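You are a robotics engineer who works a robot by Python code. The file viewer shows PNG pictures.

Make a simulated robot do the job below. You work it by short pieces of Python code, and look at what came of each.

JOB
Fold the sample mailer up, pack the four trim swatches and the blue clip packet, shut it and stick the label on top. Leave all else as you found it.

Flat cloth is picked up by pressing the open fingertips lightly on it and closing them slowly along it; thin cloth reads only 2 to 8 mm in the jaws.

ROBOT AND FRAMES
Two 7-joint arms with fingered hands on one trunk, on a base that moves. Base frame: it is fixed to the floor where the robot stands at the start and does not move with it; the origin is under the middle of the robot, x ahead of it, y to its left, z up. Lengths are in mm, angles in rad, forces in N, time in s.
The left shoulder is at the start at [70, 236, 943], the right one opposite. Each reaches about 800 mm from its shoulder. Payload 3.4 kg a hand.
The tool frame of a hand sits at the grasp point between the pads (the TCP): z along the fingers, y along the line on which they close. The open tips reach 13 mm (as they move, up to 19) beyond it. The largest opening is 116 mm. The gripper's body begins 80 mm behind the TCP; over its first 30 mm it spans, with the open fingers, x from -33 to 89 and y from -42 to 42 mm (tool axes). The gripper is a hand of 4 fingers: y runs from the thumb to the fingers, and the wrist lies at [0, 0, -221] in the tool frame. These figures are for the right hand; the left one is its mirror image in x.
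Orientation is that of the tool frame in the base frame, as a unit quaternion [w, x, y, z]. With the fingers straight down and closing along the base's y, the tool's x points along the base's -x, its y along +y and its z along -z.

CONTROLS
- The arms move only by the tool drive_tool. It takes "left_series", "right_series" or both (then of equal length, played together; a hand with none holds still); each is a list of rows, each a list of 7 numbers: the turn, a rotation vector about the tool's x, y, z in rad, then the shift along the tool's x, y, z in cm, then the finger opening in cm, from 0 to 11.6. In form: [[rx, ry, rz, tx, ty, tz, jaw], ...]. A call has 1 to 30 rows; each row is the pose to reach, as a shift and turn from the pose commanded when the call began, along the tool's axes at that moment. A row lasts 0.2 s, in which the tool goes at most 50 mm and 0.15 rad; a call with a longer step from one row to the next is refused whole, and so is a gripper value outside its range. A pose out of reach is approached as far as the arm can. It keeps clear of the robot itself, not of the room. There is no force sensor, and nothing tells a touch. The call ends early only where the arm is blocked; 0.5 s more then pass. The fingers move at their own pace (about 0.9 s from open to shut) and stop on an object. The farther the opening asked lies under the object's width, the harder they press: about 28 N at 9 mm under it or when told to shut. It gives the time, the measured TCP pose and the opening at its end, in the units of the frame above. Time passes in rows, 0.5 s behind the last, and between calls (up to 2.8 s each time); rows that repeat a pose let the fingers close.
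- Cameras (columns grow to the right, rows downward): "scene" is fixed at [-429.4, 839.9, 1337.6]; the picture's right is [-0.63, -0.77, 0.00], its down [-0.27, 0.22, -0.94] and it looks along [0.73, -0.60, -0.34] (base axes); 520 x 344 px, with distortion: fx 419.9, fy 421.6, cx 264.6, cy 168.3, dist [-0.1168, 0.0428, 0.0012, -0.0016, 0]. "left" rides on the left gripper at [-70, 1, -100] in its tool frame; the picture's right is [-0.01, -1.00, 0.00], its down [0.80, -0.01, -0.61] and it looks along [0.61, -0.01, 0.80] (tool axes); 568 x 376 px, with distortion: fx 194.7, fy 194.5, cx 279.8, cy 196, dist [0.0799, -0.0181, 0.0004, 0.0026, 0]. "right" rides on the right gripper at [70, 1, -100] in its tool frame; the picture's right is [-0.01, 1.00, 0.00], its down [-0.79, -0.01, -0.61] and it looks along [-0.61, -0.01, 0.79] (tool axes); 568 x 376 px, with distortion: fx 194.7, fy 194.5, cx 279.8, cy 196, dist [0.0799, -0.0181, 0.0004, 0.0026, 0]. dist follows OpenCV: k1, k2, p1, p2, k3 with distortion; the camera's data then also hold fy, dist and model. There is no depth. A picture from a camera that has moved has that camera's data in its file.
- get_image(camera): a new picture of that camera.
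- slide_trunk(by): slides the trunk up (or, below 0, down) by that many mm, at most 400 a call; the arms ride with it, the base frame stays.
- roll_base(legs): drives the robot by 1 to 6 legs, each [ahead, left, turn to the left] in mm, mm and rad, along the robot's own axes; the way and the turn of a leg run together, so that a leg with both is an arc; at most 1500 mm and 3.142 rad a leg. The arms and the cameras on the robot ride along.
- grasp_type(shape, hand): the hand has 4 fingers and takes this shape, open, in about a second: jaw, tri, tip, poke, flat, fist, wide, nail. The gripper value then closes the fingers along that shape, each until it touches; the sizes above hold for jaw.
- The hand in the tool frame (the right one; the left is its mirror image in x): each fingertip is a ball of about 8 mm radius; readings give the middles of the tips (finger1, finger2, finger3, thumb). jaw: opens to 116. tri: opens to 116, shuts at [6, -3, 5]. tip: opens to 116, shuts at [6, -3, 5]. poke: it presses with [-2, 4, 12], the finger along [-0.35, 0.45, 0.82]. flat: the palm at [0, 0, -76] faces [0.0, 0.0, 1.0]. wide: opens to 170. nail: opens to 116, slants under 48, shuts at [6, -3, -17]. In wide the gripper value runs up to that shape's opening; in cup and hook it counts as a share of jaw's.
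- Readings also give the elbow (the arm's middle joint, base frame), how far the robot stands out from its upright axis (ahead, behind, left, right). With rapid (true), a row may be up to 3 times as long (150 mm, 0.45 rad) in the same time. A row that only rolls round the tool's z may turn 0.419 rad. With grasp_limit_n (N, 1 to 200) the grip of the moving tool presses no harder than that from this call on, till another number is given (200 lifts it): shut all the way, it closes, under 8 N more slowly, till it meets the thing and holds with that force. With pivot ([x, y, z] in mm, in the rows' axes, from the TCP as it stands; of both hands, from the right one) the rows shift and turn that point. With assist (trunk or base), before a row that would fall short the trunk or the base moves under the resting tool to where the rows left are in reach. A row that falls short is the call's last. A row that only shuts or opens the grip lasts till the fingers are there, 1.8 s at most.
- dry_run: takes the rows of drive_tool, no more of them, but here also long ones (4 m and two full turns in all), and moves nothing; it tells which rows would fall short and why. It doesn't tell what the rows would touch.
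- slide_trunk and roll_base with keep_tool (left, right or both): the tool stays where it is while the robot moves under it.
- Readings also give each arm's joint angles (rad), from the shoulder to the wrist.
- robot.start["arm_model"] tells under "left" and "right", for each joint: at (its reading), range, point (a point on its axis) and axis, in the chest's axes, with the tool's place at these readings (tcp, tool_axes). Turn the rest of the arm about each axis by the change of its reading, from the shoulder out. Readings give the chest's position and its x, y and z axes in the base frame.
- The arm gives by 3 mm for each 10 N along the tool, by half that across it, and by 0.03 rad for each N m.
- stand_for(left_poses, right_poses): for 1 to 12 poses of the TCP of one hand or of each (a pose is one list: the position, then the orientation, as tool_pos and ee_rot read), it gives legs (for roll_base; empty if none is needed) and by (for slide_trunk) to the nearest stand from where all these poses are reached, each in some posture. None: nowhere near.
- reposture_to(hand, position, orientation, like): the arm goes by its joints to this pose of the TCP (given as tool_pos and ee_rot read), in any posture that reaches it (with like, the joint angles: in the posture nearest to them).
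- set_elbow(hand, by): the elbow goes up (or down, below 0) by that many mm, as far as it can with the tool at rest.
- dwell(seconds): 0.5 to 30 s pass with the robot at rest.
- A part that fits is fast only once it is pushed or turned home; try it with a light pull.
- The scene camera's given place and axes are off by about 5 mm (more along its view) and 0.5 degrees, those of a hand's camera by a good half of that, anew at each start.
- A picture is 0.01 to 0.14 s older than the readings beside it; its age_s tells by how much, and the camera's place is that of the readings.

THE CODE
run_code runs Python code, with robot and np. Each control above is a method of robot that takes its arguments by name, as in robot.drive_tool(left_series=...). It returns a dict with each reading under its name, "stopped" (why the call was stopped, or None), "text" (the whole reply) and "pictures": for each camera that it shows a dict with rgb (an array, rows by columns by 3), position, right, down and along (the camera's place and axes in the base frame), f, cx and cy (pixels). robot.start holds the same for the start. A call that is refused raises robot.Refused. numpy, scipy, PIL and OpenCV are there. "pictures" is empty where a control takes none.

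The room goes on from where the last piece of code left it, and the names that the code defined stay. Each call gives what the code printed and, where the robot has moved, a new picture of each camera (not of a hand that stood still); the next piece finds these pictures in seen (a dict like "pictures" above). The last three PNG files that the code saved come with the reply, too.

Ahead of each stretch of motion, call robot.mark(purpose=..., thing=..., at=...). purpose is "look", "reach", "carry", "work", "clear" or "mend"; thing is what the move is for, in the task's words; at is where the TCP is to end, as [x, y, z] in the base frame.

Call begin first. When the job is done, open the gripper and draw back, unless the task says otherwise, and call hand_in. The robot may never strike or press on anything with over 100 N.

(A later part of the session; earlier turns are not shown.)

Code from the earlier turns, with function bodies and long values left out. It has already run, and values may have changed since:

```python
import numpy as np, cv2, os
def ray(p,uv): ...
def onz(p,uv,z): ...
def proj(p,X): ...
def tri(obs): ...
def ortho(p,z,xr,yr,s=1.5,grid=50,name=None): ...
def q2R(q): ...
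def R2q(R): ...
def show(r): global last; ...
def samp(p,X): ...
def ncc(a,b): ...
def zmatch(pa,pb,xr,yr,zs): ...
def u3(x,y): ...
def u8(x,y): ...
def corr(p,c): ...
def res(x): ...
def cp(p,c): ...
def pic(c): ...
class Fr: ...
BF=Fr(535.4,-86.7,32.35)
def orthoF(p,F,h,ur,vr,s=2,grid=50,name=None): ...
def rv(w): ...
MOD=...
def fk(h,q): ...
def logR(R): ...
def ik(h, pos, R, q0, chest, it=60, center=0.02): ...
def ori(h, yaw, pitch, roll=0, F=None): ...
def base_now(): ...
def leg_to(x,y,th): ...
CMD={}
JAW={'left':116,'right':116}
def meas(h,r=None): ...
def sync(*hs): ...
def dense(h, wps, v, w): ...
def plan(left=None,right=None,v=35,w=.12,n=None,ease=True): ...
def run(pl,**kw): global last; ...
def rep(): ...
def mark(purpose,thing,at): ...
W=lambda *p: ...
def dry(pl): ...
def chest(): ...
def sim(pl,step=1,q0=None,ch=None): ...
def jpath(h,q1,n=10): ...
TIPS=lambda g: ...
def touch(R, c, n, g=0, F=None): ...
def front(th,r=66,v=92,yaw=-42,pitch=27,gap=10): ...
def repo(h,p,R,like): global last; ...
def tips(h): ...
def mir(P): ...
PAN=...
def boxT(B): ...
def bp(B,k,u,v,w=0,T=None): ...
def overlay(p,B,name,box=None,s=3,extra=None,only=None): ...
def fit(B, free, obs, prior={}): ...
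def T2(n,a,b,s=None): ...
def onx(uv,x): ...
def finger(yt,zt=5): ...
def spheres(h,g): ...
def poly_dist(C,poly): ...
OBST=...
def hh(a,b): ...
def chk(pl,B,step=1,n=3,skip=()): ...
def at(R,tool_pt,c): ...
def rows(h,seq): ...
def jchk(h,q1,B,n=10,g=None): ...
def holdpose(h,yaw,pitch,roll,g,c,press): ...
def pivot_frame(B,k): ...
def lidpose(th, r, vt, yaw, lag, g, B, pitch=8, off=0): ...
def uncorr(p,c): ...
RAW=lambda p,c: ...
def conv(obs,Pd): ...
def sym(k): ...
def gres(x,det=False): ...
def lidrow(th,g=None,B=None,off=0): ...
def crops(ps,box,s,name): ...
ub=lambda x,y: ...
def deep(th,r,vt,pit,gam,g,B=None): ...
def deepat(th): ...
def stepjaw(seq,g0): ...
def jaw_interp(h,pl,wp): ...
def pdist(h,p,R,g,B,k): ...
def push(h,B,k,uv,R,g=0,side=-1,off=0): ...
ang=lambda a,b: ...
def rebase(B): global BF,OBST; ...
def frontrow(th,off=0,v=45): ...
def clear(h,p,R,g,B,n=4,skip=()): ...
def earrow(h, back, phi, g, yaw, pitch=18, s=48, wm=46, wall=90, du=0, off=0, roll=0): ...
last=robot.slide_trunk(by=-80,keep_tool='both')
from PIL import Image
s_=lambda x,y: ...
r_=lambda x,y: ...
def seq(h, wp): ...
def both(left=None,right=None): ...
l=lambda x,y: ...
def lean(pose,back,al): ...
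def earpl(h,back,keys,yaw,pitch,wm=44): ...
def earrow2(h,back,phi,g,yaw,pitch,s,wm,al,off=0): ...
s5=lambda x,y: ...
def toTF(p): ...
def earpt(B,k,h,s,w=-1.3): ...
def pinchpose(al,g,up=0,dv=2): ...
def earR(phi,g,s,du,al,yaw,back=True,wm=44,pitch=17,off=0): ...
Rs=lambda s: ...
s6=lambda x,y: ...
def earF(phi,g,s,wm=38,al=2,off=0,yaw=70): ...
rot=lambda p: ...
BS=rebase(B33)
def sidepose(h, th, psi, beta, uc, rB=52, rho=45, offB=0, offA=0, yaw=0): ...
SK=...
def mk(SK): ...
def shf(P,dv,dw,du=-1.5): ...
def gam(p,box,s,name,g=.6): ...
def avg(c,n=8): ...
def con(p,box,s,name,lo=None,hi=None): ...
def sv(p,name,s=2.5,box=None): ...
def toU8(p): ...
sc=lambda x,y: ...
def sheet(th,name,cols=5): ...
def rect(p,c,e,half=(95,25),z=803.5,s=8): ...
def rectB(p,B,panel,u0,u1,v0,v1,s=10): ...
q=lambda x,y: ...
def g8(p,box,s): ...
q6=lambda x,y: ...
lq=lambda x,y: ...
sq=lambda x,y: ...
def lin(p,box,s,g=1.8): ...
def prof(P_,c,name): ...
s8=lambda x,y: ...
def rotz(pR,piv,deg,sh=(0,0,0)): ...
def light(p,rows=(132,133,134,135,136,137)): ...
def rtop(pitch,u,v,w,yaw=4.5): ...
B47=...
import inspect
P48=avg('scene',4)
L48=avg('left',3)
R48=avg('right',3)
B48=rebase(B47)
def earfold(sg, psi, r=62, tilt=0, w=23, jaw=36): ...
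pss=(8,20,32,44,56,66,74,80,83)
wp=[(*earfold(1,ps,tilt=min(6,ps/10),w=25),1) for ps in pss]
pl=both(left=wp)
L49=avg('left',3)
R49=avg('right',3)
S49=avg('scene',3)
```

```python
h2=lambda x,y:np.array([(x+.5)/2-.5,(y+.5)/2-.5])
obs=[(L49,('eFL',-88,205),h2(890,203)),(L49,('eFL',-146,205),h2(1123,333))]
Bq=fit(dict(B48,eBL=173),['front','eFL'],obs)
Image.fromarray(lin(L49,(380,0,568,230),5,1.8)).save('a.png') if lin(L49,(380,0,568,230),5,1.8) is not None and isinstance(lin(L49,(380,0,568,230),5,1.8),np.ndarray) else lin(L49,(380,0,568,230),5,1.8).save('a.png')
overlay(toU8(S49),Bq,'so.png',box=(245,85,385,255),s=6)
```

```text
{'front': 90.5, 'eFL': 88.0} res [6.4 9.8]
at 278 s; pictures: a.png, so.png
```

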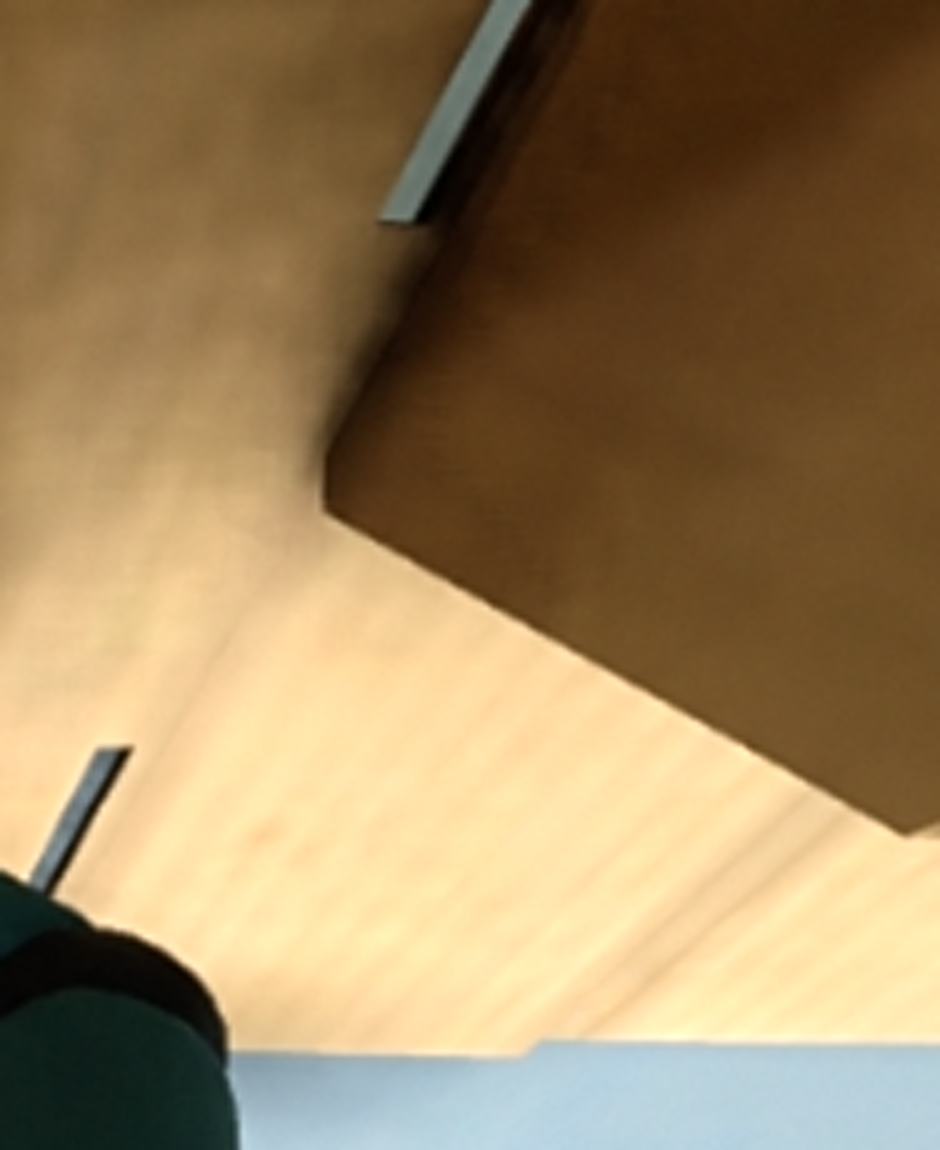

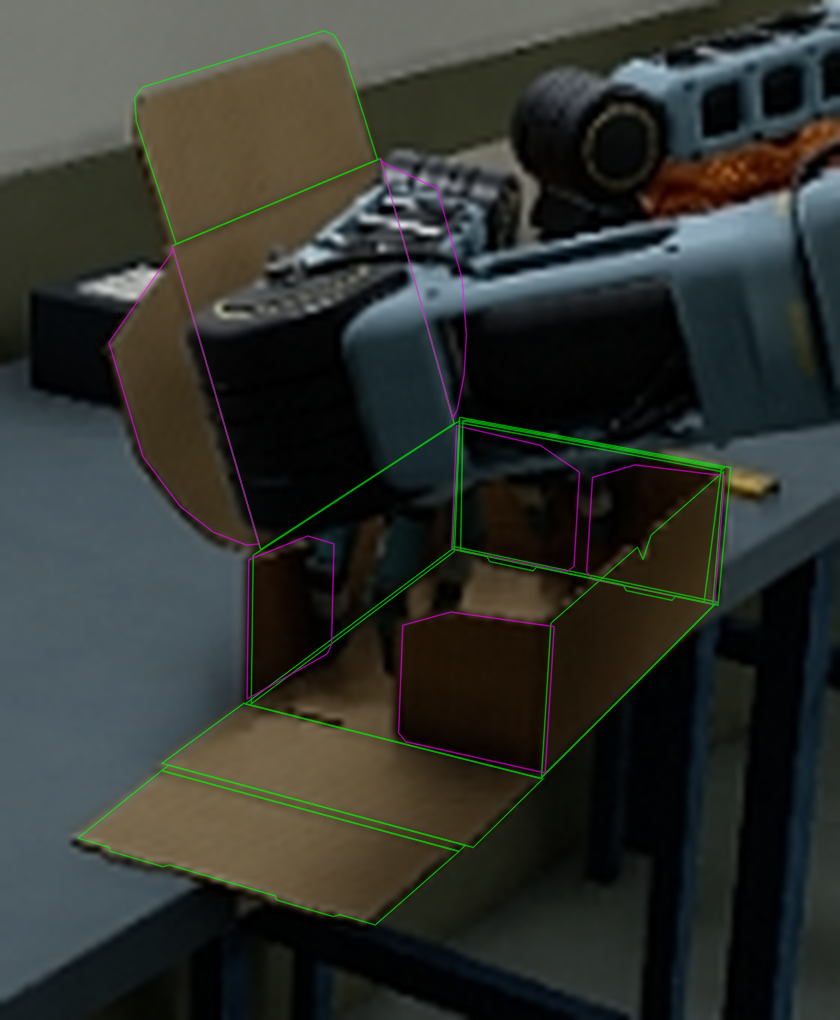

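```python
def mkL(SK):
    out=[]
    for th,psi,be,uc,kw in SK:
        (p,R,g),b=sidepose('left',th,psi,be,uc,**kw);out.append(((p,R,g),b))
    return out
print(BS)
SPL=mkL(SK)
q=np.array(last['left_joint angles']);QS=[]
print(MOD['left']['rng'].round(2).T)
for (P_,b),k_ in list(zip(SPL,SK))[::-1]:
    q,e,a,Pj=ik('left',P_[0],P_[1],q,chest(),it=80);QS.append(q)
    bb=dict(B48,eBL=93,sideL=b['sideL'],topL=b['topL'],inL=b['inL'])
    print(k_[:4],BF.l(P_[0]).round(0),P_[2],q.round(2),round(e),round(a,2),'d',np.linalg.norm(Pj[5]-Pj[1]).round(),clear('left',*P_,bb,3),hh(P_,(*CMD['right'],0))[0])
print(OBST['table'][0], BF.l(chest()[:3]),chest())
```

```text
{'front': 90, 'back': 90, 'lid': -0.22389159579469023, 'tuck': -1.9359940183289661, 'eFL': 112, 'eBL': 110, 'dustL': -0.6137029015504917, 'sideL': 0.0, 'topL': 0.0, 'inL': 0.0, 'eFR': 93.1579755419744, 'eBR': 95.63899846033122, 'dustR': -6, 'sideR': 0.0, 'topR': 0.0, 'inR': 0.0, 'x': 0.0, 'y': 0.0, 'z': 2.3, 'rx': 0, 'ry': 0, 'rz': 0.0}
[[-1.15 -0.4  -2.57  0.03 -2.86 -2.01 -3.  ]
 [ 2.97  2.57  2.57  2.51  2.86  2.01  3.  ]]
(90, 180, 90, -19) [ -0. 127.  43.] 9.6 [ 1.46  0.67 -1.65  1.93  1.44 -1.46 -0.16] 0 0.0 d 377.0 [(0, 'eBL', 'tipb+'), (0, 'inL', 'tipb+'), (0, 'sideL', 'tipc-')] 150
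(90, 168, 90, -19) [  0. 123.  46.] 19.0 [ 1.44  0.7  -1.62  1.94  1.44 -1.43 -0.17] 0 0.0 d 374.0 [(0, 'inL', 'tipb+'), (0, 'sideL', 'tipc-'), (2, 'eFL', 'tipc-')] 145
(90, 150, 90, -19) [ -0. 117.  51.] 32.5 [ 1.4   0.74 -1.57  1.97  1.43 -1.4  -0.19] 0 0.0 d 369.0 [(0, 'inL', 'tipb+'), (0, 'sideL', 'tipc-'), (2, 'eFL', 'tipc-')] 140
(90, 125, 90, -19) [  0. 111.  62.] 48.4 [ 1.29  0.84 -1.44  2.02  1.44 -1.31 -0.26] 0 0.0 d 356.0 [(-1, 'inL', 'tipb+'), (0, 'sideL', 'tipc-'), (2, 'eFL', 'tipc-')] 142
(90, 90, 90, -19) [  0. 111.  79.] 63.8 [ 0.98  1.03 -1.16  2.09  1.56 -1.06 -0.51] 0 0.0 d 339.0 [(-1, 'inL', 'tipb+'), (0, 'sideL', 'tipc-'), (2, 'eFL', 'tipc-')] 146
(90, 60, 88, -19) [ -0. 119.  91.] 71.0 [ 0.55  1.13 -0.8   2.11  1.77 -0.85 -0.83] 0 0.0 d 335.0 [(-1, 'inL', 'tipc+'), (0, 'sideL', 'tipc-'), (2, 'eFL', 'tipc-')] 163
(90, 30, 80, -24) [ -6. 135.  98.] 72.2 [-0.18  0.79 -0.09  2.15  1.78 -0.91 -1.13] 0 0.0 d 327.0 [(-1, 'inL', 'tipc+'), (0, 'sideL', 'tipc-'), (2, 'eFL', 'tipc-')] 190
(90, 0, 68, -32) [-16. 152.  94.] 67.0 [-0.45  0.25  0.17  2.14  1.79 -1.05 -1.41] 0 0.0 d 330.0 [(-1, 'inL', 'tipc+'), (0, 'sideL', 'tipc-'), (2, 'eFL', 'tipc-')] 212
(70, 0, 48, -48) [-37. 187.  80.] 67.0 [-0.71 -0.05  0.21  2.13  2.06 -0.95 -1.65] 0 0.0 d 332.0 [(0, 'inL', 'tipc+'), (0, 'sideL', 'tipc-'), (20, 'eFL', 'tipc-')] 231
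(50, 0, 25, -55) [-52. 213.  54.] 67.0 [-0.92 -0.21  0.12  2.17  2.26 -0.71 -1.64] 0 0.0 d 320.0 [(0, 'inL', 'tipc+'), (0, 'sideL', 'tipc-'), (24, 'topL', 'tipc-')] 249
(30, 0, 6, -60) [-63. 227.  23.] 67.0 [-1.04 -0.22  0.05  2.26  2.22 -0.46 -1.29] 0 0.0 d 300.0 [(0, 'inL', 'tipc+'), (0, 'sideL', 'tipc-'), (23, 'topL', 'tipc-')] 263
(15, 0, -4, -64) [-70. 230.  -1.] 67.0 [-1.06 -0.21  0.04  2.25  2.17 -0.38 -1.01] 0 0.0 d 302.0 [(-5, 'inL', 'midc+'), (0, 'sideL', 'disc-'), (22, 'topL', 'tipc-')] 271
(0, 0, -6, -65) [-72. 227. -27.] 67.0 [-0.99 -0.24  0.08  2.11  2.25 -0.5  -0.85] 0 0.0 d 336.0 [(-5, 'inL', 'midc+'), (0, 'sideL', 'tipc-'), (22, 'topL', 'tipc-')] 274
(0, 0, -8, -66) [-73. 227. -33.] 67.0 [-1.   -0.21  0.08  2.11  2.2  -0.48 -0.8 ] 0 0.0 d 335.0 [(1, 'inL', 'midc+'), (7, 'sideL', 'disc-'), (25, 'topL', 'tipc-')] 277
(0, 0, -10, -104) [-112.  228.  -40.] 67.0 [-1.09 -0.18  0.12  2.13  2.16 -0.59 -0.74] 0 0.0 d 331.0 [(16, 'inL', 'tipc+'), (36, 'sideL', 'tipc-'), (39, 'topL', 'tipc+')] 292
[array([ 74.25664179, 783.51526847]), array([-109.22599221, -490.45769946]), array([ 490.66801609, -577.68257437]), array([674.48124271, 697.23416712])] [-426.82429395   82.02671844  329.2       ] [ -19.         -167.7        1131.2           0.19147267]
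at 278 s; pictures: none, as the robot has not moved
```

```python
LV0=ori('left',0,90,180);LVt=ori('left',0,86,180)
wp=[(W(33,60,25),LVt,36,2),(W(28,88,27),LV0,36,2),(W(28,108,40),LV0,36,2),(W(28,116,70),LV0,36,1),(W(22,120,108),LV0,36,1)]
pl=both(left=wp)
chk(pl,dict(B48,eFL=88,eBL=97),n=3,skip=('eBL',))
mark('clear','sample mailer: let the back left ear go',wp[-1][0])
run(pl)
L50=avg('left',3);R50=avg('right',3);S50=avg('scene',3)
B50=dict(B48,eFL=88,eBL=95)
overlay(toU8(L50),B50,'lo.png',s=2); overlay(toU8(S50),B50,'so.png',box=(245,85,385,255),s=6)
```

```text
l 0 [39. 51. 24.] [(6, 'base', 'tipc+'), (10, 'table', 'tipc+'), (14, 'back', 'knub+')] hands 67
l 1 [33. 60. 25.] [(7, 'base', 'tipc+'), (11, 'table', 'tipc+'), (14, 'eFL', 'knuc-')] hands 76
l 2 [31. 74. 26.] [(5, 'eFL', 'knuc-'), (9, 'base', 'tipc+'), (13, 'table', 'tipc+')] hands 90
l 3 [28. 88. 27.] [(4, 'eFL', 'knuc-'), (10, 'base', 'tipb+'), (14, 'table', 'tipc+')] hands 104
l 4 [28. 98. 33.] [(6, 'eFL', 'disc-'), (17, 'base', 'tipb+'), (18, 'sideL', 'tipb-')] hands 114
l 5 [ 28. 108.  40.] [(7, 'eFL', 'tipc-'), (21, 'back', 'knub+'), (22, 'lid', 'knub+')] hands 124
l 6 [ 28. 116.  70.] [(11, 'eFL', 'tipc-'), (25, 'back', 'midb+'), (25, 'lid', 'midb+')] hands 135
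l 7 [ 22. 120. 108.] [(31, 'eFL', 'tipc-'), (36, 'back', 'tipb+'), (36, 'lid', 'tipb+')] hands 144
t 280.5
left F [ 19.9 120.2 109.3] err [-2.1  0.2  1.3] rot [-0.004 -0.001 -0.003] gap 37.2 q [ 1.33  0.62 -1.3   1.87  1.42 -1.74 -0.22] elb [-73. 407. 280.]
right F [   3.5 -127.4   39.4] err [ 0.2  0.2 -0.6] rot [-0.003 -0.006  0.   ] gap 7.9 q [ 1.56  0.71 -1.76  1.78  1.54 -1.4  -0.65] elb [-193. -346.  322.]
at 281 s; pictures: scene, left, lo.png, so.png
```

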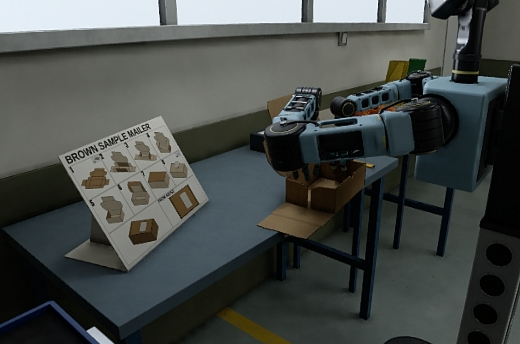

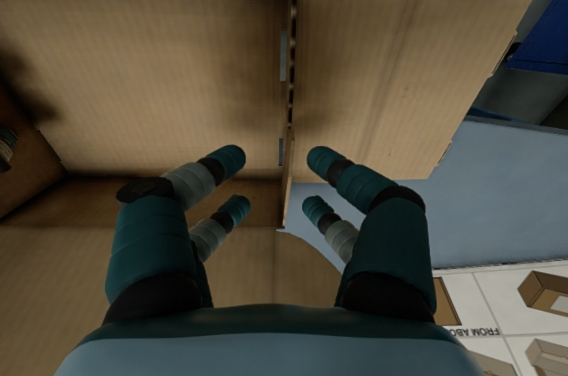

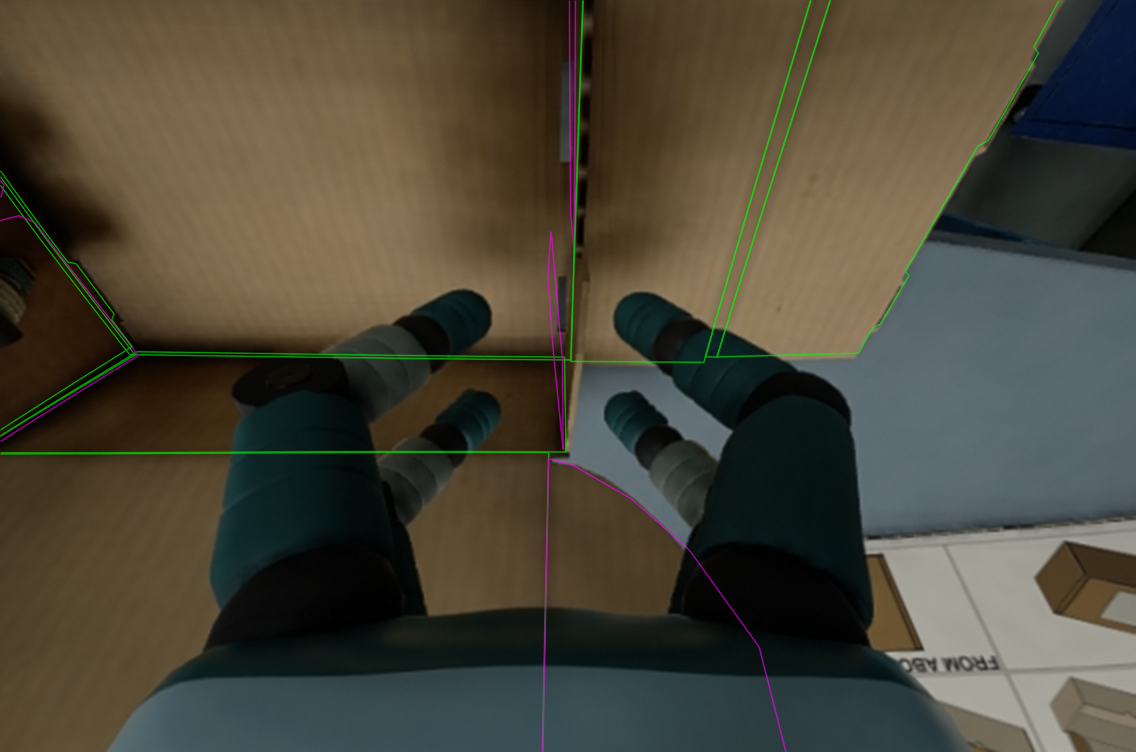

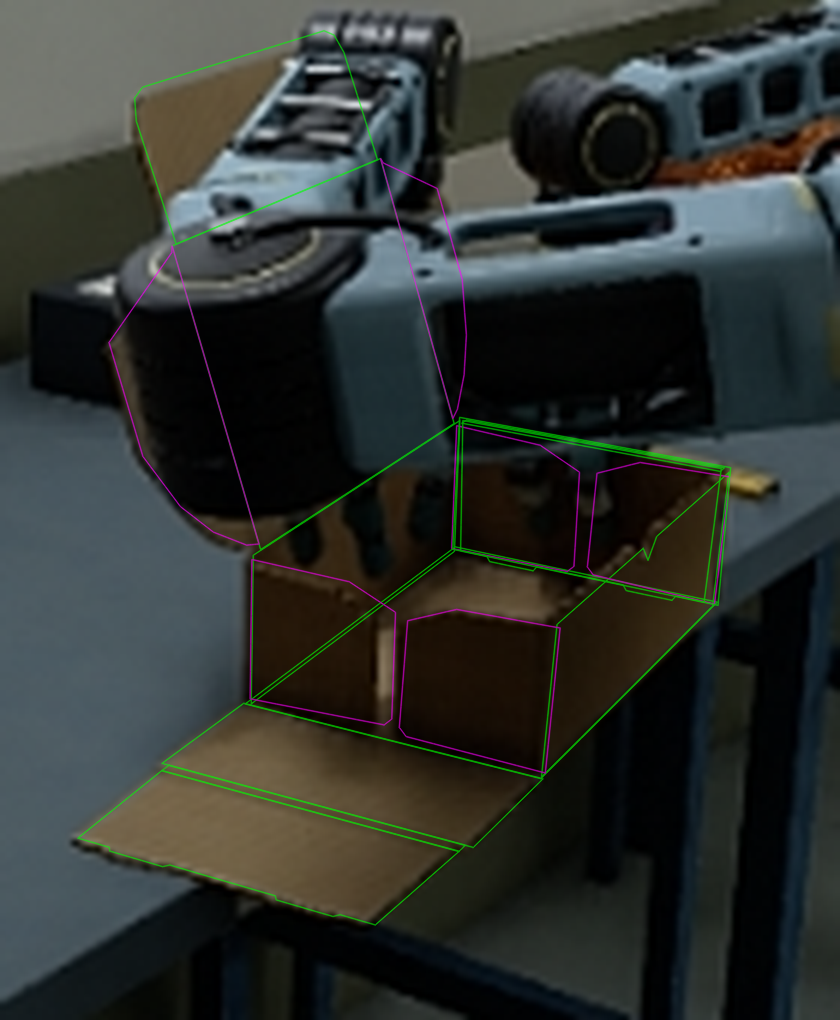

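```python
L50=avg('left',8)
def savelin(p,box,s,g,name):
    r=lin(p,box,s,g)
    (Image.fromarray(r) if isinstance(r,np.ndarray) else r).save(name)
savelin(L50,(255,0,325,240),5,1.9,'a.png')
overlay(toU8(L50),dict(B50,eBL=88),'lo.png',box=(255,90,325,240),s=8)
print(BF.l(L50['position']))
```

```text
[-50.80611282 124.27806306 211.5599712 ]
at 281 s; pictures: a.png, lo.png
```

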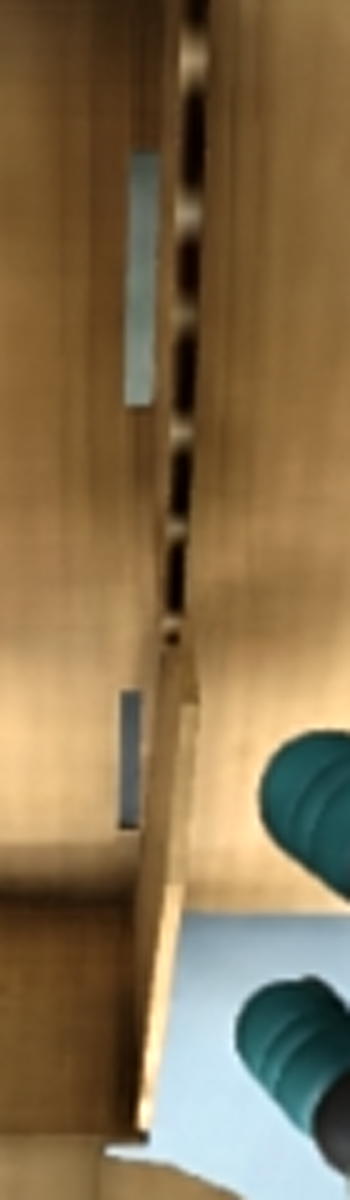

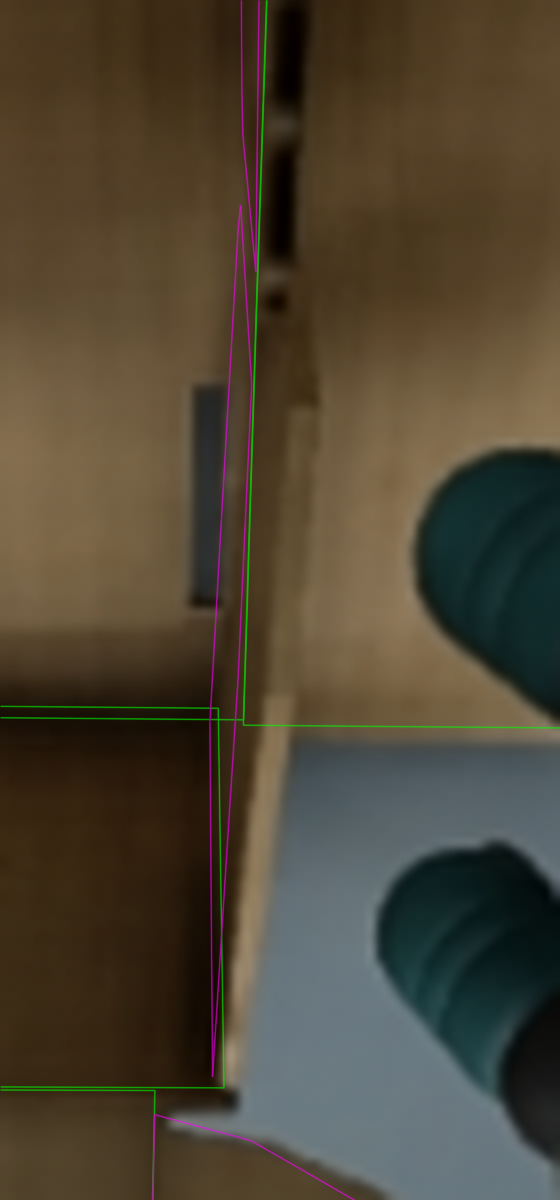

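```python
m8=lambda x,y:np.array([255+(x+.5)/8-.5,90+(y+.5)/8-.5])
for nm,px_,w in [('back tip top outer',(319,405),67),('back tip top inner',(291,405),67),('back knee outer',(293,697),79),('back knee inner',(266,697),79),('back root outer',(240,1080),83),('back tip bottom',(300,300),8),('front tip outer',(292,308),67),('front tip inner',(262,308),67),('slot back inner',(191,500),3),('slot back outer',(225,500),3)]:
    print(nm,BF.l(onz(L50,m8(*px_),802+w)).round(1))
```

```text
back tip top outer [  6.2 135.2  67. ]
back tip top inner [  6.2 132.6  67. ]
back knee outer [ 31.2 133.5  79. ]
back knee inner [ 31.3 130.8  79. ]
back root outer [ 81.3 129.3  83. ]
back tip bottom [ 15.6 136.5   8. ]
front tip outer [ -2.9 132.2  67. ]
front tip inner [ -2.9 129.5  67. ]
slot back inner [ 45.5 122.6   3. ]
slot back outer [ 45.4 127.5   3. ]
at 281 s; pictures: none, as the robot has not moved
```

```python
B50=dict(B48,eFL=88,eBL=85.5)
P0L=SPL[0][0]
Ra=CMD['left'][1];Rb=P0L[1];d=logR(Rb@Ra.T);print(np.degrees(np.linalg.norm(d)),BF.R.T@d/np.linalg.norm(d))
jchk('left',QS[-1],B50,n=8)
for sgn in (1,-1):
    dd=d if sgn>0 else d*(1-2*np.pi/np.linalg.norm(d))
    print(sgn,np.degrees(np.linalg.norm(dd)))
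    wp=[(W(*p),rv(dd*f)@Ra,g) for p,f,g in [((-15,165,125),.2,67),((-70,215,110),.45,67),((-118,232,55),.7,67),((-128,230,-12),.9,67),(BF.l(P0L[0]),1,67)]]
    pl=plan(left=wp,v=40,w=.143)
    print(len(pl['left']));sim(pl,3)
```

```text
161.67099303713178 [-0.63687073  0.13537105  0.75899298]
0.0 [ 21. 122. 109.] [(22, 'eBL', 'tipb-'), (32, 'eFL', 'tipc-')] hands 147 elb [-73. 410. 281.]
0.12 [-64.  40.  83.] [(-6, 'front', 'tipc-'), (26, 'eFL', 'knuc-')] hands 79 elb [-89. 389. 212.]
0.25 [-135.  -22.  100.] [(2, 'front', 'knub-'), (72, 'base', 'tipb-')] hands 60 elb [-128.  371.  147.]
0.38 [-167.  -58.  142.] [(42, 'front', 'prob-'), (72, 'eFL', 'wrist')] hands 62 elb [-187.  357.   96.]
0.5 [-153.  -65.  179.] [(24, 'eFL', 'wrist'), (25, 'front', 'wrist')] hands 62 elb [-262.  345.   64.]
0.62 [-109.  -38.  180.] [(-10, 'front', 'wrist'), (-8, 'eFL', 'wrist')] hands 65 elb [-344.  334.   57.]
0.75 [-65.  23. 134.] [(-13, 'eFL', 'palm'), (-13, 'front', 'palm')] hands 95 elb [-426.  323.   75.]
0.88 [-57. 115.  50.] [(-8, 'eFL', 'tipb+'), (-8, 'front', 'disc-')] hands 173 elb [-498.  312.  117.]
1.0 [-110.  230.  -39.] [(18, 'inL', 'tipc+'), (29, 'sideL', 'tipc-')] hands 305 elb [-554.  298.  180.]
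1 161.67099303713178
21
left 0 [ 18. 126. 112.] [ 1.51  0.68 -1.5   1.89  1.56 -1.58 -0.17] 0 0.0 d 385.0 elb [-75. 425. 319.]
left 3 [-10. 160. 125.] [ 1.45  1.05 -1.43  2.15  1.65 -1.34  0.04] 0 0.0 d 326.0 elb [-133.  507.  315.]
left 6 [-42. 194. 120.] [ 1.16  1.46 -1.25  2.4   1.7  -1.    0.15] 0 0.0 d 265.0 elb [-230.  568.  315.]
left 9 [-76. 217. 107.] [ 0.95  1.87 -1.35  2.49  1.86 -0.48  0.06] 44 0.09 d 240.0 elb [-324.  582.  365.]
left 12 [-109.  229.   75.] [ 1.34  2.11 -2.19  2.49  2.14 -0.21 -0.43] 74 0.14 d 240.0 elb [-408.  571.  340.]
left 15 [-123.  232.   31.] [ 1.71  2.47 -2.55  2.49  2.46 -0.24 -0.92] 98 0.28 d 240.0 elb [-494.  520.  278.]
left 18 [-127.  230.  -19.] [ 1.87  2.55 -2.55  2.49  2.84 -0.25 -1.51] 201 0.83 d 240.0 elb [-499.  504.  243.]
left 20 [-112.  228.  -40.] [ 2.01  2.55 -2.55  2.49  2.84 -0.21 -1.69] 257 1.22 d 240.0 elb [-484.  502.  215.]
-1 198.32900696286828
26
left 0 [ 19. 125. 111.] [ 1.58  0.62 -1.58  1.86  1.56 -1.61 -0.24] 0 0.0 d 392.0 elb [-67. 408. 332.]
left 3 [ -3. 152. 123.] [ 1.88  0.52 -1.87  1.97  1.64 -1.63 -0.4 ] 0 0.0 d 368.0 elb [-68. 385. 398.]
left 6 [-28. 179. 124.] [ 2.03  0.39 -2.04  2.13  1.6  -1.66 -0.5 ] 0 0.0 d 330.0 elb [-74. 355. 435.]
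left 9 [-54. 206. 116.] [ 2.14  0.2  -2.19  2.33  1.52 -1.66 -0.52] 0 0.0 d 282.0 elb [-83. 307. 462.]
left 12 [-81. 219. 103.] [ 2.15 -0.11 -2.29  2.46  1.44 -1.68 -0.47] 0 0.0 d 249.0 elb [-98. 225. 461.]
left 15 [-108.  228.   77.] [ 1.88 -0.37 -2.46  2.48  1.29 -1.92 -0.41] 0 0.0 d 243.0 elb [-101.  159.  385.]
left 18 [-121.  232.   43.] [ 1.57 -0.38 -2.55  2.41  1.11 -1.99 -0.51] 49 0.37 d 262.0 elb [-96. 158. 305.]
left 21 [-127.  230.    1.] [ 1.36 -0.38 -2.55  2.33  0.84 -1.99 -0.8 ] 110 0.72 d 281.0 elb [-106.  160.  257.]
left 24 [-116.  228.  -35.] [ 1.34 -0.38 -2.55  2.49 -0.04 -1.99 -1.57] 269 0.89 d 240.0 elb [-108.  160.  250.]
left 25 [-112.  228.  -40.] [ 0.88  0.93 -2.54  2.13 -1.27 -1.65 -2.48] 0 0.0 d 332.0 elb [-174.  500.  200.]
at 281 s; pictures: none, as the robot has not moved
```

```python
Rk=[P_[1] for P_,b in SPL]
def tryp(keys,v=45):
    wp=[(W(*p),R,g) for p,R,g in keys]
    pl=plan(left=wp,v=v,w=.143);print(len(pl['left']));sim(pl,3);chk(pl,B50,3,2);return pl
def mixR(A,B,f): return rv(logR(B@A.T)*f)@A
pl=tryp([((15,140,125),mixR(Rk[9],Rk[8],.2),67),((-30,180,120),Rk[6],67),((-105,222,50),Rk[4],67),((-124,228,-10),mixR(Rk[3],Rk[2],.3),67),(BF.l(P0L[0]),Rk[0],67)])
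dry(pl)
```

```text
27
left 0 [ 22. 121. 110.] [ 1.49  0.68 -1.48  1.88  1.54 -1.56 -0.22] 0 0.0 d 387.0 elb [-75. 425. 315.]
left 3 [ 21. 128. 120.] [ 1.31  1.01 -1.33  2.06  1.62 -1.2  -0.4 ] 0 0.0 d 348.0 elb [-129.  500.  293.]
left 6 [ 16. 138. 125.] [ 0.88  1.24 -1.04  2.11  1.9  -0.83 -0.8 ] 0 0.0 d 335.0 elb [-193.  544.  269.]
left 9 [  8. 149. 125.] [-0.04  1.26 -0.33  2.21  2.16 -0.51 -1.16] 0 0.0 d 312.0 elb [-263.  561.  237.]
left 12 [-10. 165. 123.] [-0.54  0.42  0.16  2.28  1.81 -0.79 -1.2 ] 0 0.0 d 294.0 elb [-409.  439.  102.]
left 15 [-32. 181. 120.] [-0.74 -0.02  0.17  2.28  2.   -0.83 -1.52] 0 0.0 d 296.0 elb [-486.  333.  109.]
left 18 [-65. 202.  99.] [-1.02 -0.13  0.1   2.37  2.15 -0.67 -1.48] 0 0.0 d 273.0 elb [-542.  308.  163.]
left 21 [-100.  220.   58.] [-1.13 -0.23  0.    2.38  2.31 -0.56 -1.46] 42 0.12 d 268.0 elb [-559.  280.  190.]
left 24 [-124.  228.  -11.] [-1.13 -0.28  0.04  2.22  2.34 -0.57 -1.16] 39 0.1 d 310.0 elb [-558.  268.  192.]
left 26 [-112.  228.  -40.] [-1.1  -0.17  0.11  2.13  2.17 -0.59 -0.76] 0 0.0 d 332.0 elb [-555.  299.  180.]
l 0 [ 22. 121. 110.] [(30, 'eBL', 'tipb-'), (37, 'lid', 'tipb+')] hands 142
l 3 [ 21. 128. 120.] [(27, 'eBL', 'tipb-'), (34, 'eFL', 'tipc-')] hands 166
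l 6 [ 16. 138. 125.] [(22, 'eBL', 'tipb-'), (26, 'eFL', 'tipc-')] hands 185
l 9 [  8. 149. 125.] [(17, 'eFL', 'tipc-'), (22, 'eBL', 'tipb-')] hands 205
l 12 [-10. 165. 123.] [(12, 'eFL', 'tipc-'), (28, 'eBL', 'tipb-')] hands 220
l 15 [-32. 181. 120.] [(15, 'eFL', 'tipc-'), (34, 'front', 'disc-')] hands 222
l 18 [-65. 202.  99.] [(26, 'eFL', 'tipc-'), (28, 'front', 'tipc-')] hands 240
l 21 [-100.  220.   58.] [(19, 'sideL', 'tipb-'), (28, 'topL', 'tipb-')] hands 263
l 24 [-124.  228.  -11.] [(22, 'inL', 'tipc+'), (39, 'sideL', 'tipc-')] hands 287
l 26 [-112.  228.  -40.] [(16, 'inL', 'tipc+'), (36, 'sideL', 'tipc-')] hands 292
rows 27 left hand would fall short: row 22, 23, 24, 25, 26 (row 22: joint 1, 5 at its end (1 is at the shoulder); short by 18.0 mm and 0.175 rad; another posture of the arm reaches the last pose; with assist the robot looks for a place from which the rows are in reach)
at 281 s; pictures: scene
```

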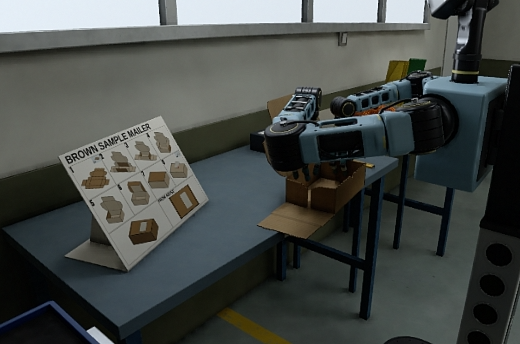

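```python
ch0=chest();hd=np.array([np.cos(ch0[3]),np.sin(ch0[3]),0])
for back in (60,90):
    ch=ch0.copy();ch[:3]-=back*hd
    save=CMD['left'];CMD['left']=(save[0]-back*hd,save[1])
    wp=[(W(*p),R,g) for p,R,g in [((-45,160,128),mixR(Rk[9],Rk[8],.2),67),((-70,195,110),Rk[6],67),((-112,222,45),Rk[4],67),((-124,228,-12),mixR(Rk[3],Rk[2],.3),67),(BF.l(P0L[0]),Rk[0],67)]]
    pl=plan(left=wp,v=45,w=.143);print(back,len(pl['left']));sim(pl,3,ch=ch)
    if back==90: chk(pl,B50,2,2)
    CMD['left']=save
print(BF.l(chest()[:3]), last['text'])
```

```text
60 27
left 0 [-37. 131. 111.] [ 1.5   0.69 -1.48  1.89  1.54 -1.56 -0.23] 0 0.0 d 386.0 elb [-135.  435.  315.]
left 3 [-39. 144. 122.] [ 1.32  1.03 -1.33  2.07  1.64 -1.2  -0.42] 0 0.0 d 345.0 elb [-193.  513.  295.]
left 6 [-44. 157. 128.] [ 0.88  1.28 -1.03  2.12  1.94 -0.84 -0.84] 0 0.0 d 334.0 elb [-259.  557.  275.]
left 9 [-50. 170. 126.] [-0.12  1.29 -0.24  2.2   2.24 -0.53 -1.22] 0 0.0 d 315.0 elb [-328.  574.  244.]
left 12 [-59. 183. 119.] [-0.5   0.39  0.19  2.23  1.82 -0.85 -1.2 ] 0 0.0 d 306.0 elb [-462.  440.   96.]
left 15 [-71. 196. 109.] [-0.66 -0.01  0.19  2.2   2.   -0.84 -1.5 ] 0 0.0 d 315.0 elb [-526.  341.   96.]
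left 18 [-89. 209.  88.] [-0.86 -0.09  0.1   2.28  2.09 -0.61 -1.4 ] 0 0.0 d 294.0 elb [-573.  323.  131.]
left 21 [-109.  220.   53.] [-1.03 -0.18 -0.01  2.32  2.16 -0.4  -1.3 ] 0 0.0 d 283.0 elb [-603.  301.  165.]
left 24 [-124.  228.  -13.] [-1.02 -0.22  0.02  2.18  2.2  -0.39 -1.  ] 0 0.0 d 318.0 elb [-602.  291.  165.]
left 26 [-112.  228.  -40.] [-0.91 -0.08  0.07  2.09  2.04 -0.42 -0.57] 0 0.0 d 339.0 elb [-581.  327.  139.]
90 27
left 0 [-64. 135. 111.] [ 1.5   0.68 -1.48  1.87  1.54 -1.56 -0.23] 0 0.0 d 389.0 elb [-164.  438.  315.]
left 3 [-52. 146. 122.] [ 1.32  0.99 -1.32  1.99  1.65 -1.21 -0.45] 0 0.0 d 362.0 elb [-215.  510.  294.]
left 6 [-46. 157. 128.] [ 0.88  1.18 -0.99  2.    1.92 -0.91 -0.85] 0 0.0 d 360.0 elb [-272.  548.  261.]
left 9 [-46. 169. 126.] [ 0.06  1.1  -0.31  2.07  2.04 -0.68 -1.08] 0 0.0 d 344.0 elb [-343.  555.  201.]
left 12 [-57. 183. 119.] [-0.37  0.43  0.13  2.14  1.81 -0.82 -1.16] 0 0.0 d 328.0 elb [-457.  448.   89.]
left 15 [-71. 196. 109.] [-0.54  0.02  0.17  2.13  1.96 -0.8  -1.44] 0 0.0 d 331.0 elb [-527.  350.   81.]
left 18 [-89. 209.  88.] [-0.75 -0.05  0.08  2.23  2.02 -0.54 -1.31] 0 0.0 d 306.0 elb [-577.  334.  110.]
left 21 [-109.  220.   53.] [-0.9  -0.13 -0.02  2.29  2.06 -0.31 -1.17] 0 0.0 d 292.0 elb [-611.  315.  139.]
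left 24 [-124.  228.  -13.] [-0.91 -0.18  0.01  2.16  2.11 -0.31 -0.88] 0 0.0 d 324.0 elb [-613.  302.  142.]
left 26 [-112.  228.  -40.] [-0.81 -0.02  0.04  2.06  1.96 -0.34 -0.46] 0 0.0 d 347.0 elb [-589.  343.  120.]
l 0 [-64. 135. 111.] [(18, 'front', 'tipc+'), (36, 'eFL', 'tipc+')] hands 160
l 2 [-55. 142. 119.] [(39, 'front', 'tipc+'), (46, 'eFL', 'tipb-')] hands 178
l 4 [-50. 150. 125.] [(45, 'eFL', 'tipc-'), (49, 'front', 'tipc-')] hands 193
l 6 [-46. 157. 128.] [(42, 'eFL', 'tipc-'), (47, 'front', 'tipc-')] hands 207
l 8 [-45. 165. 127.] [(38, 'eFL', 'tipc-'), (43, 'front', 'tipc-')] hands 224
l 10 [-49. 174. 124.] [(34, 'eFL', 'tipc-'), (38, 'front', 'tipc-')] hands 238
l 12 [-57. 183. 119.] [(31, 'eFL', 'tipc-'), (34, 'front', 'tipc-')] hands 245
l 14 [-67. 192. 113.] [(29, 'eFL', 'tipc-'), (31, 'front', 'tipc-')] hands 244
l 16 [-76. 200. 104.] [(29, 'sideL', 'knub-'), (30, 'eFL', 'tipc-')] hands 247
l 18 [-89. 209.  88.] [(32, 'sideL', 'disb-'), (36, 'topL', 'disb-')] hands 254
l 20 [-103.  217.   66.] [(23, 'sideL', 'tipb-'), (31, 'topL', 'tipb-')] hands 262
l 22 [-115.  223.   36.] [(30, 'sideL', 'tipb-'), (31, 'inL', 'tipb+')] hands 272
l 24 [-124.  228.  -13.] [(22, 'inL', 'tipc+'), (39, 'sideL', 'tipc-')] hands 287
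l 26 [-112.  228.  -40.] [(16, 'inL', 'tipc+'), (36, 'sideL', 'tipc-')] hands 292
[-425.61550256   84.5701066   329.9       ] time_s: 280.5
left_tool_pos: [390.0, 16.0, 911.3]
left_ee_rot: [0.002, 0.986, 0.166, 0.001]
left_finger_gap: 37.2
left_shape: jaw
left_fingertips: [[-19.5, 25.4, 4.0], [18.8, 26.4, 4.9], [20.1, -26.2, 4.6], [-18.6, -25.7, 4.0]]
left_joint angles: [1.333, 0.616, -1.304, 1.866, 1.415, -1.744, -0.22]
left_elbow: [207.6, 256.3, 1082.3]
right_tool_pos: [456.4, -223.1, 841.4]
right_ee_rot: [-0.014, -0.172, 0.985, -0.004]
right_finger_gap: 7.9
right_shape: jaw
right_fingertips: [[19.2, 9.0, 4.1], [-18.8, 9.7, 4.1], [-18.9, -10.7, 3.8], [18.4, -10.5, 4.5]]
right_joint angles: [1.56, 0.71, -1.765, 1.78, 1.541, -1.396, -0.651]
right_elbow: [343.4, -494.7, 1123.9]
left joints allow a turn about the tool's z of: [2.793, -3.316]
trunk travel left (down, up): [-639.0, 301.0]
robot x, y, heading: [-23.6, -164.5, 0.189]
stands out: [514.0, 263.0, 438.0, 461.0]
chest position: [-18.7, -164.9, 1131.9]
chest axes: [[0.9817, 0.1903, -0.0029], [-0.1903, 0.9817, 0.0003], [0.0029, 0.0003, 1.0]]
at 281 s; pictures: none, as the robot has not moved
```

```python
mark('reach','sample mailer: left side wall',P0L[0])
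last=robot.roll_base(legs=[[-75,0,0]],keep_tool='right');print(last['stopped'],last['robot x, y, heading'])
oldR=CMD['right'];sync('left');rep()
R51=avg('right',3);L51=avg('left',3);S51=avg('scene',3)
overlay(toU8(L51),B50,'lo.png',s=2); overlay(toU8(R51),B50,'ro.png',s=2)
wp=[(W(*p),R,g) for p,R,g in [((-45,160,128),mixR(Rk[9],Rk[8],.2),67),((-70,195,110),Rk[6],67),((-112,222,45),Rk[4],67),((-124,228,-12),mixR(Rk[3],Rk[2],.3),67),(BF.l(P0L[0]),Rk[0],67)]]
pl=plan(left=wp,v=45,w=.143);dry(pl)
```

```text
None [-96.0, -182.0, 0.192]
t 282.8
left F [-53.1 131.4 108.5] err [0. 0. 0.] rot [0. 0. 0.] gap 37.2 q [ 1.33  0.62 -1.3   1.86  1.42 -1.74 -0.22] elb [-151.  420.  283.]
right F [   3.6 -127.8   39.3] err [ 0.3 -0.2 -0.7] rot [-0.001 -0.004  0.   ] gap 7.8 q [ 1.52  0.54 -1.72  1.39  1.58 -1.42 -0.88] elb [-238. -297.  315.]
rows 27 every row is in reach
at 283 s; pictures: scene, left, lo.png, ro.png
```

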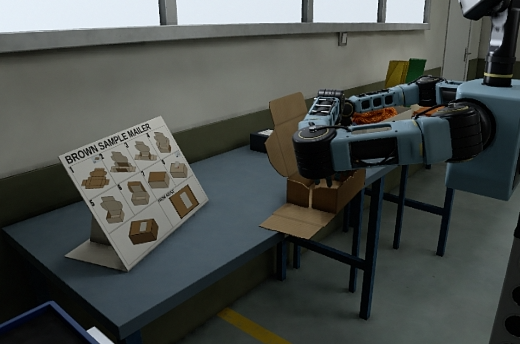

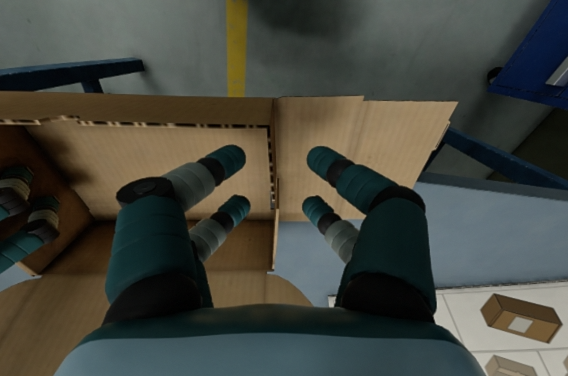

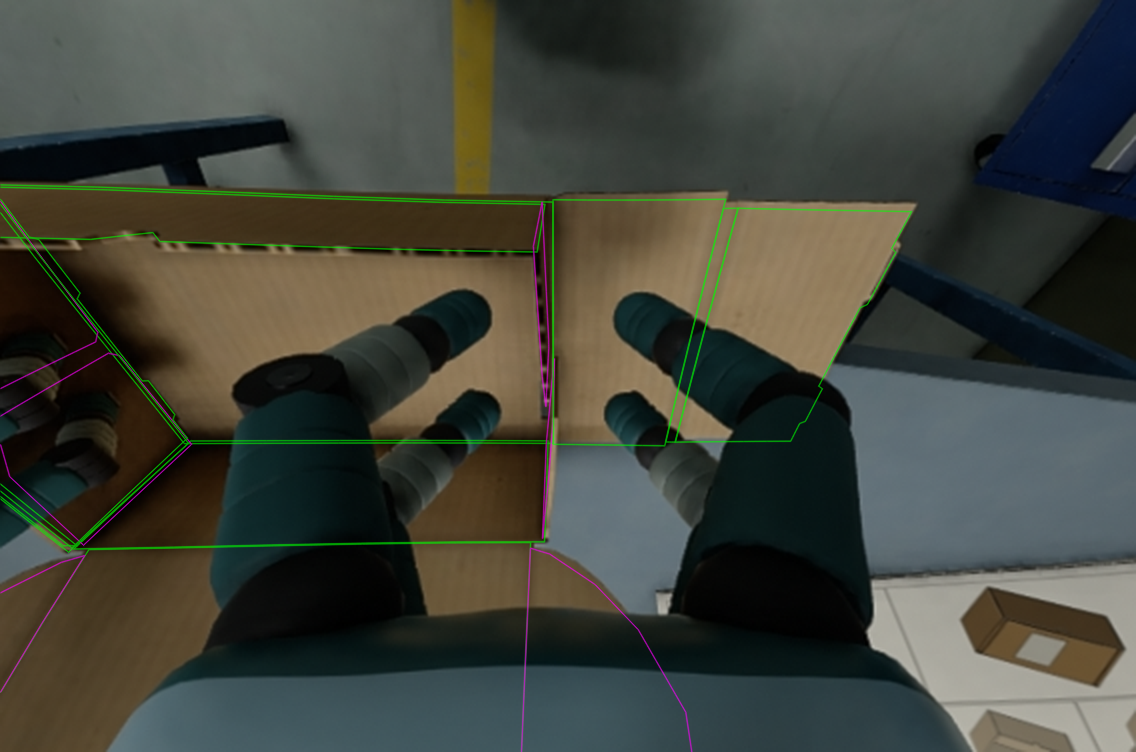

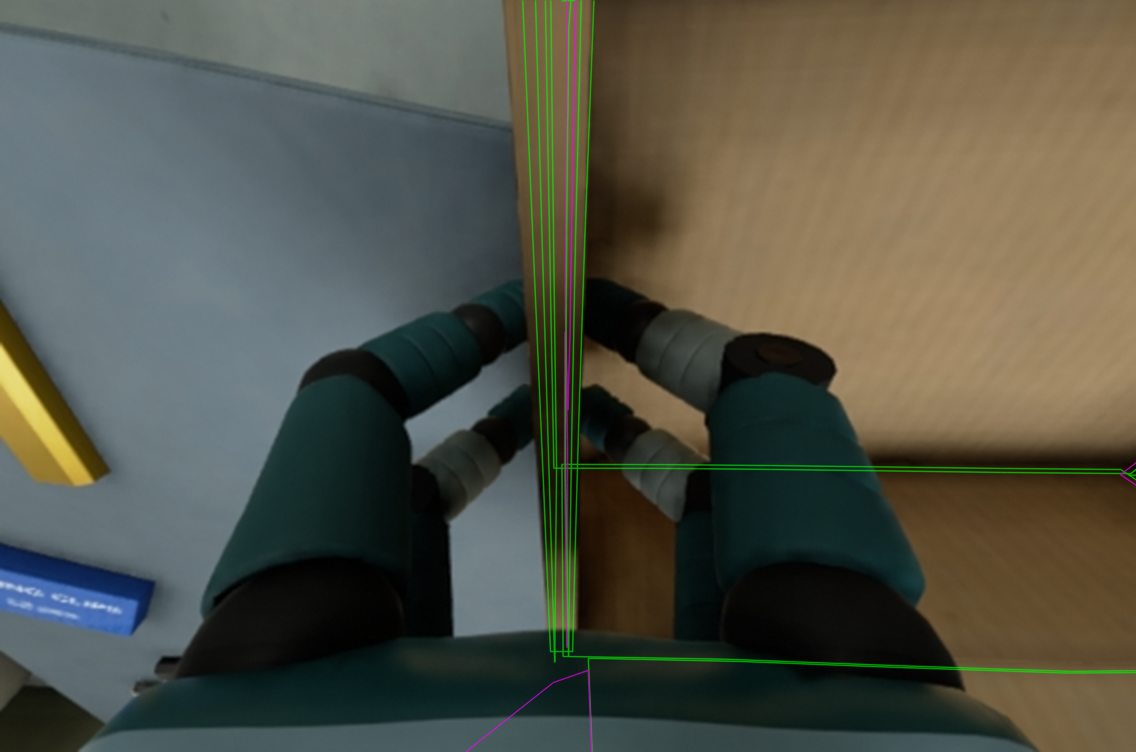

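```python
wp=[(W(*p),R,g) for p,R,g in [((-45,160,128),mixR(Rk[9],Rk[8],.2),67),((-72,195,110),Rk[6],67),((-116,222,45),Rk[4],67),((-127,228,-12),mixR(Rk[3],Rk[2],.3),67),(BF.l(P0L[0])+[-2,0,0],Rk[0],67)]]+[(SPL[1][0][0]+BF.R@np.array([-2,0,0]),Rk[1],67,25)]
pl=plan(left=wp,v=45,w=.143)
if dry(pl):
    mark('reach','sample mailer: left side wall',wp[-1][0]);run(pl)
L52=avg('left',3);S52=avg('scene',3)
overlay(toU8(L52),B50,'lo.png',s=2); overlay(toU8(S52),B50,'so.png',box=(245,85,385,295),s=5)
print(tips('left'))
```

```text
rows 28 every row is in reach
t 289.1
left F [-75.1 225.8 -33. ] err [ 0.1 -1.   0.4] rot [ 0.001 -0.003  0.003] gap 66.1 q [-0.75  0.02 -0.03  2.04  2.41 -0.19 -0.88] elb [-565.  345.  112.]
right F [   2.6 -129.5   41.5] err [-0.8 -1.9  1.5] rot [-0.003 -0.006  0.   ] gap 7.2 q [ 1.52  0.53 -1.72  1.38  1.58 -1.42 -0.88] elb [-237. -301.  314.]
[[-55.9 263.7 -14.1]
 [-60.8 264.9 -52.7]
 [-85.5 186.2 -52.6]
 [-80.9 184.8 -15.2]]
at 289 s; pictures: scene, left, lo.png, so.png
```

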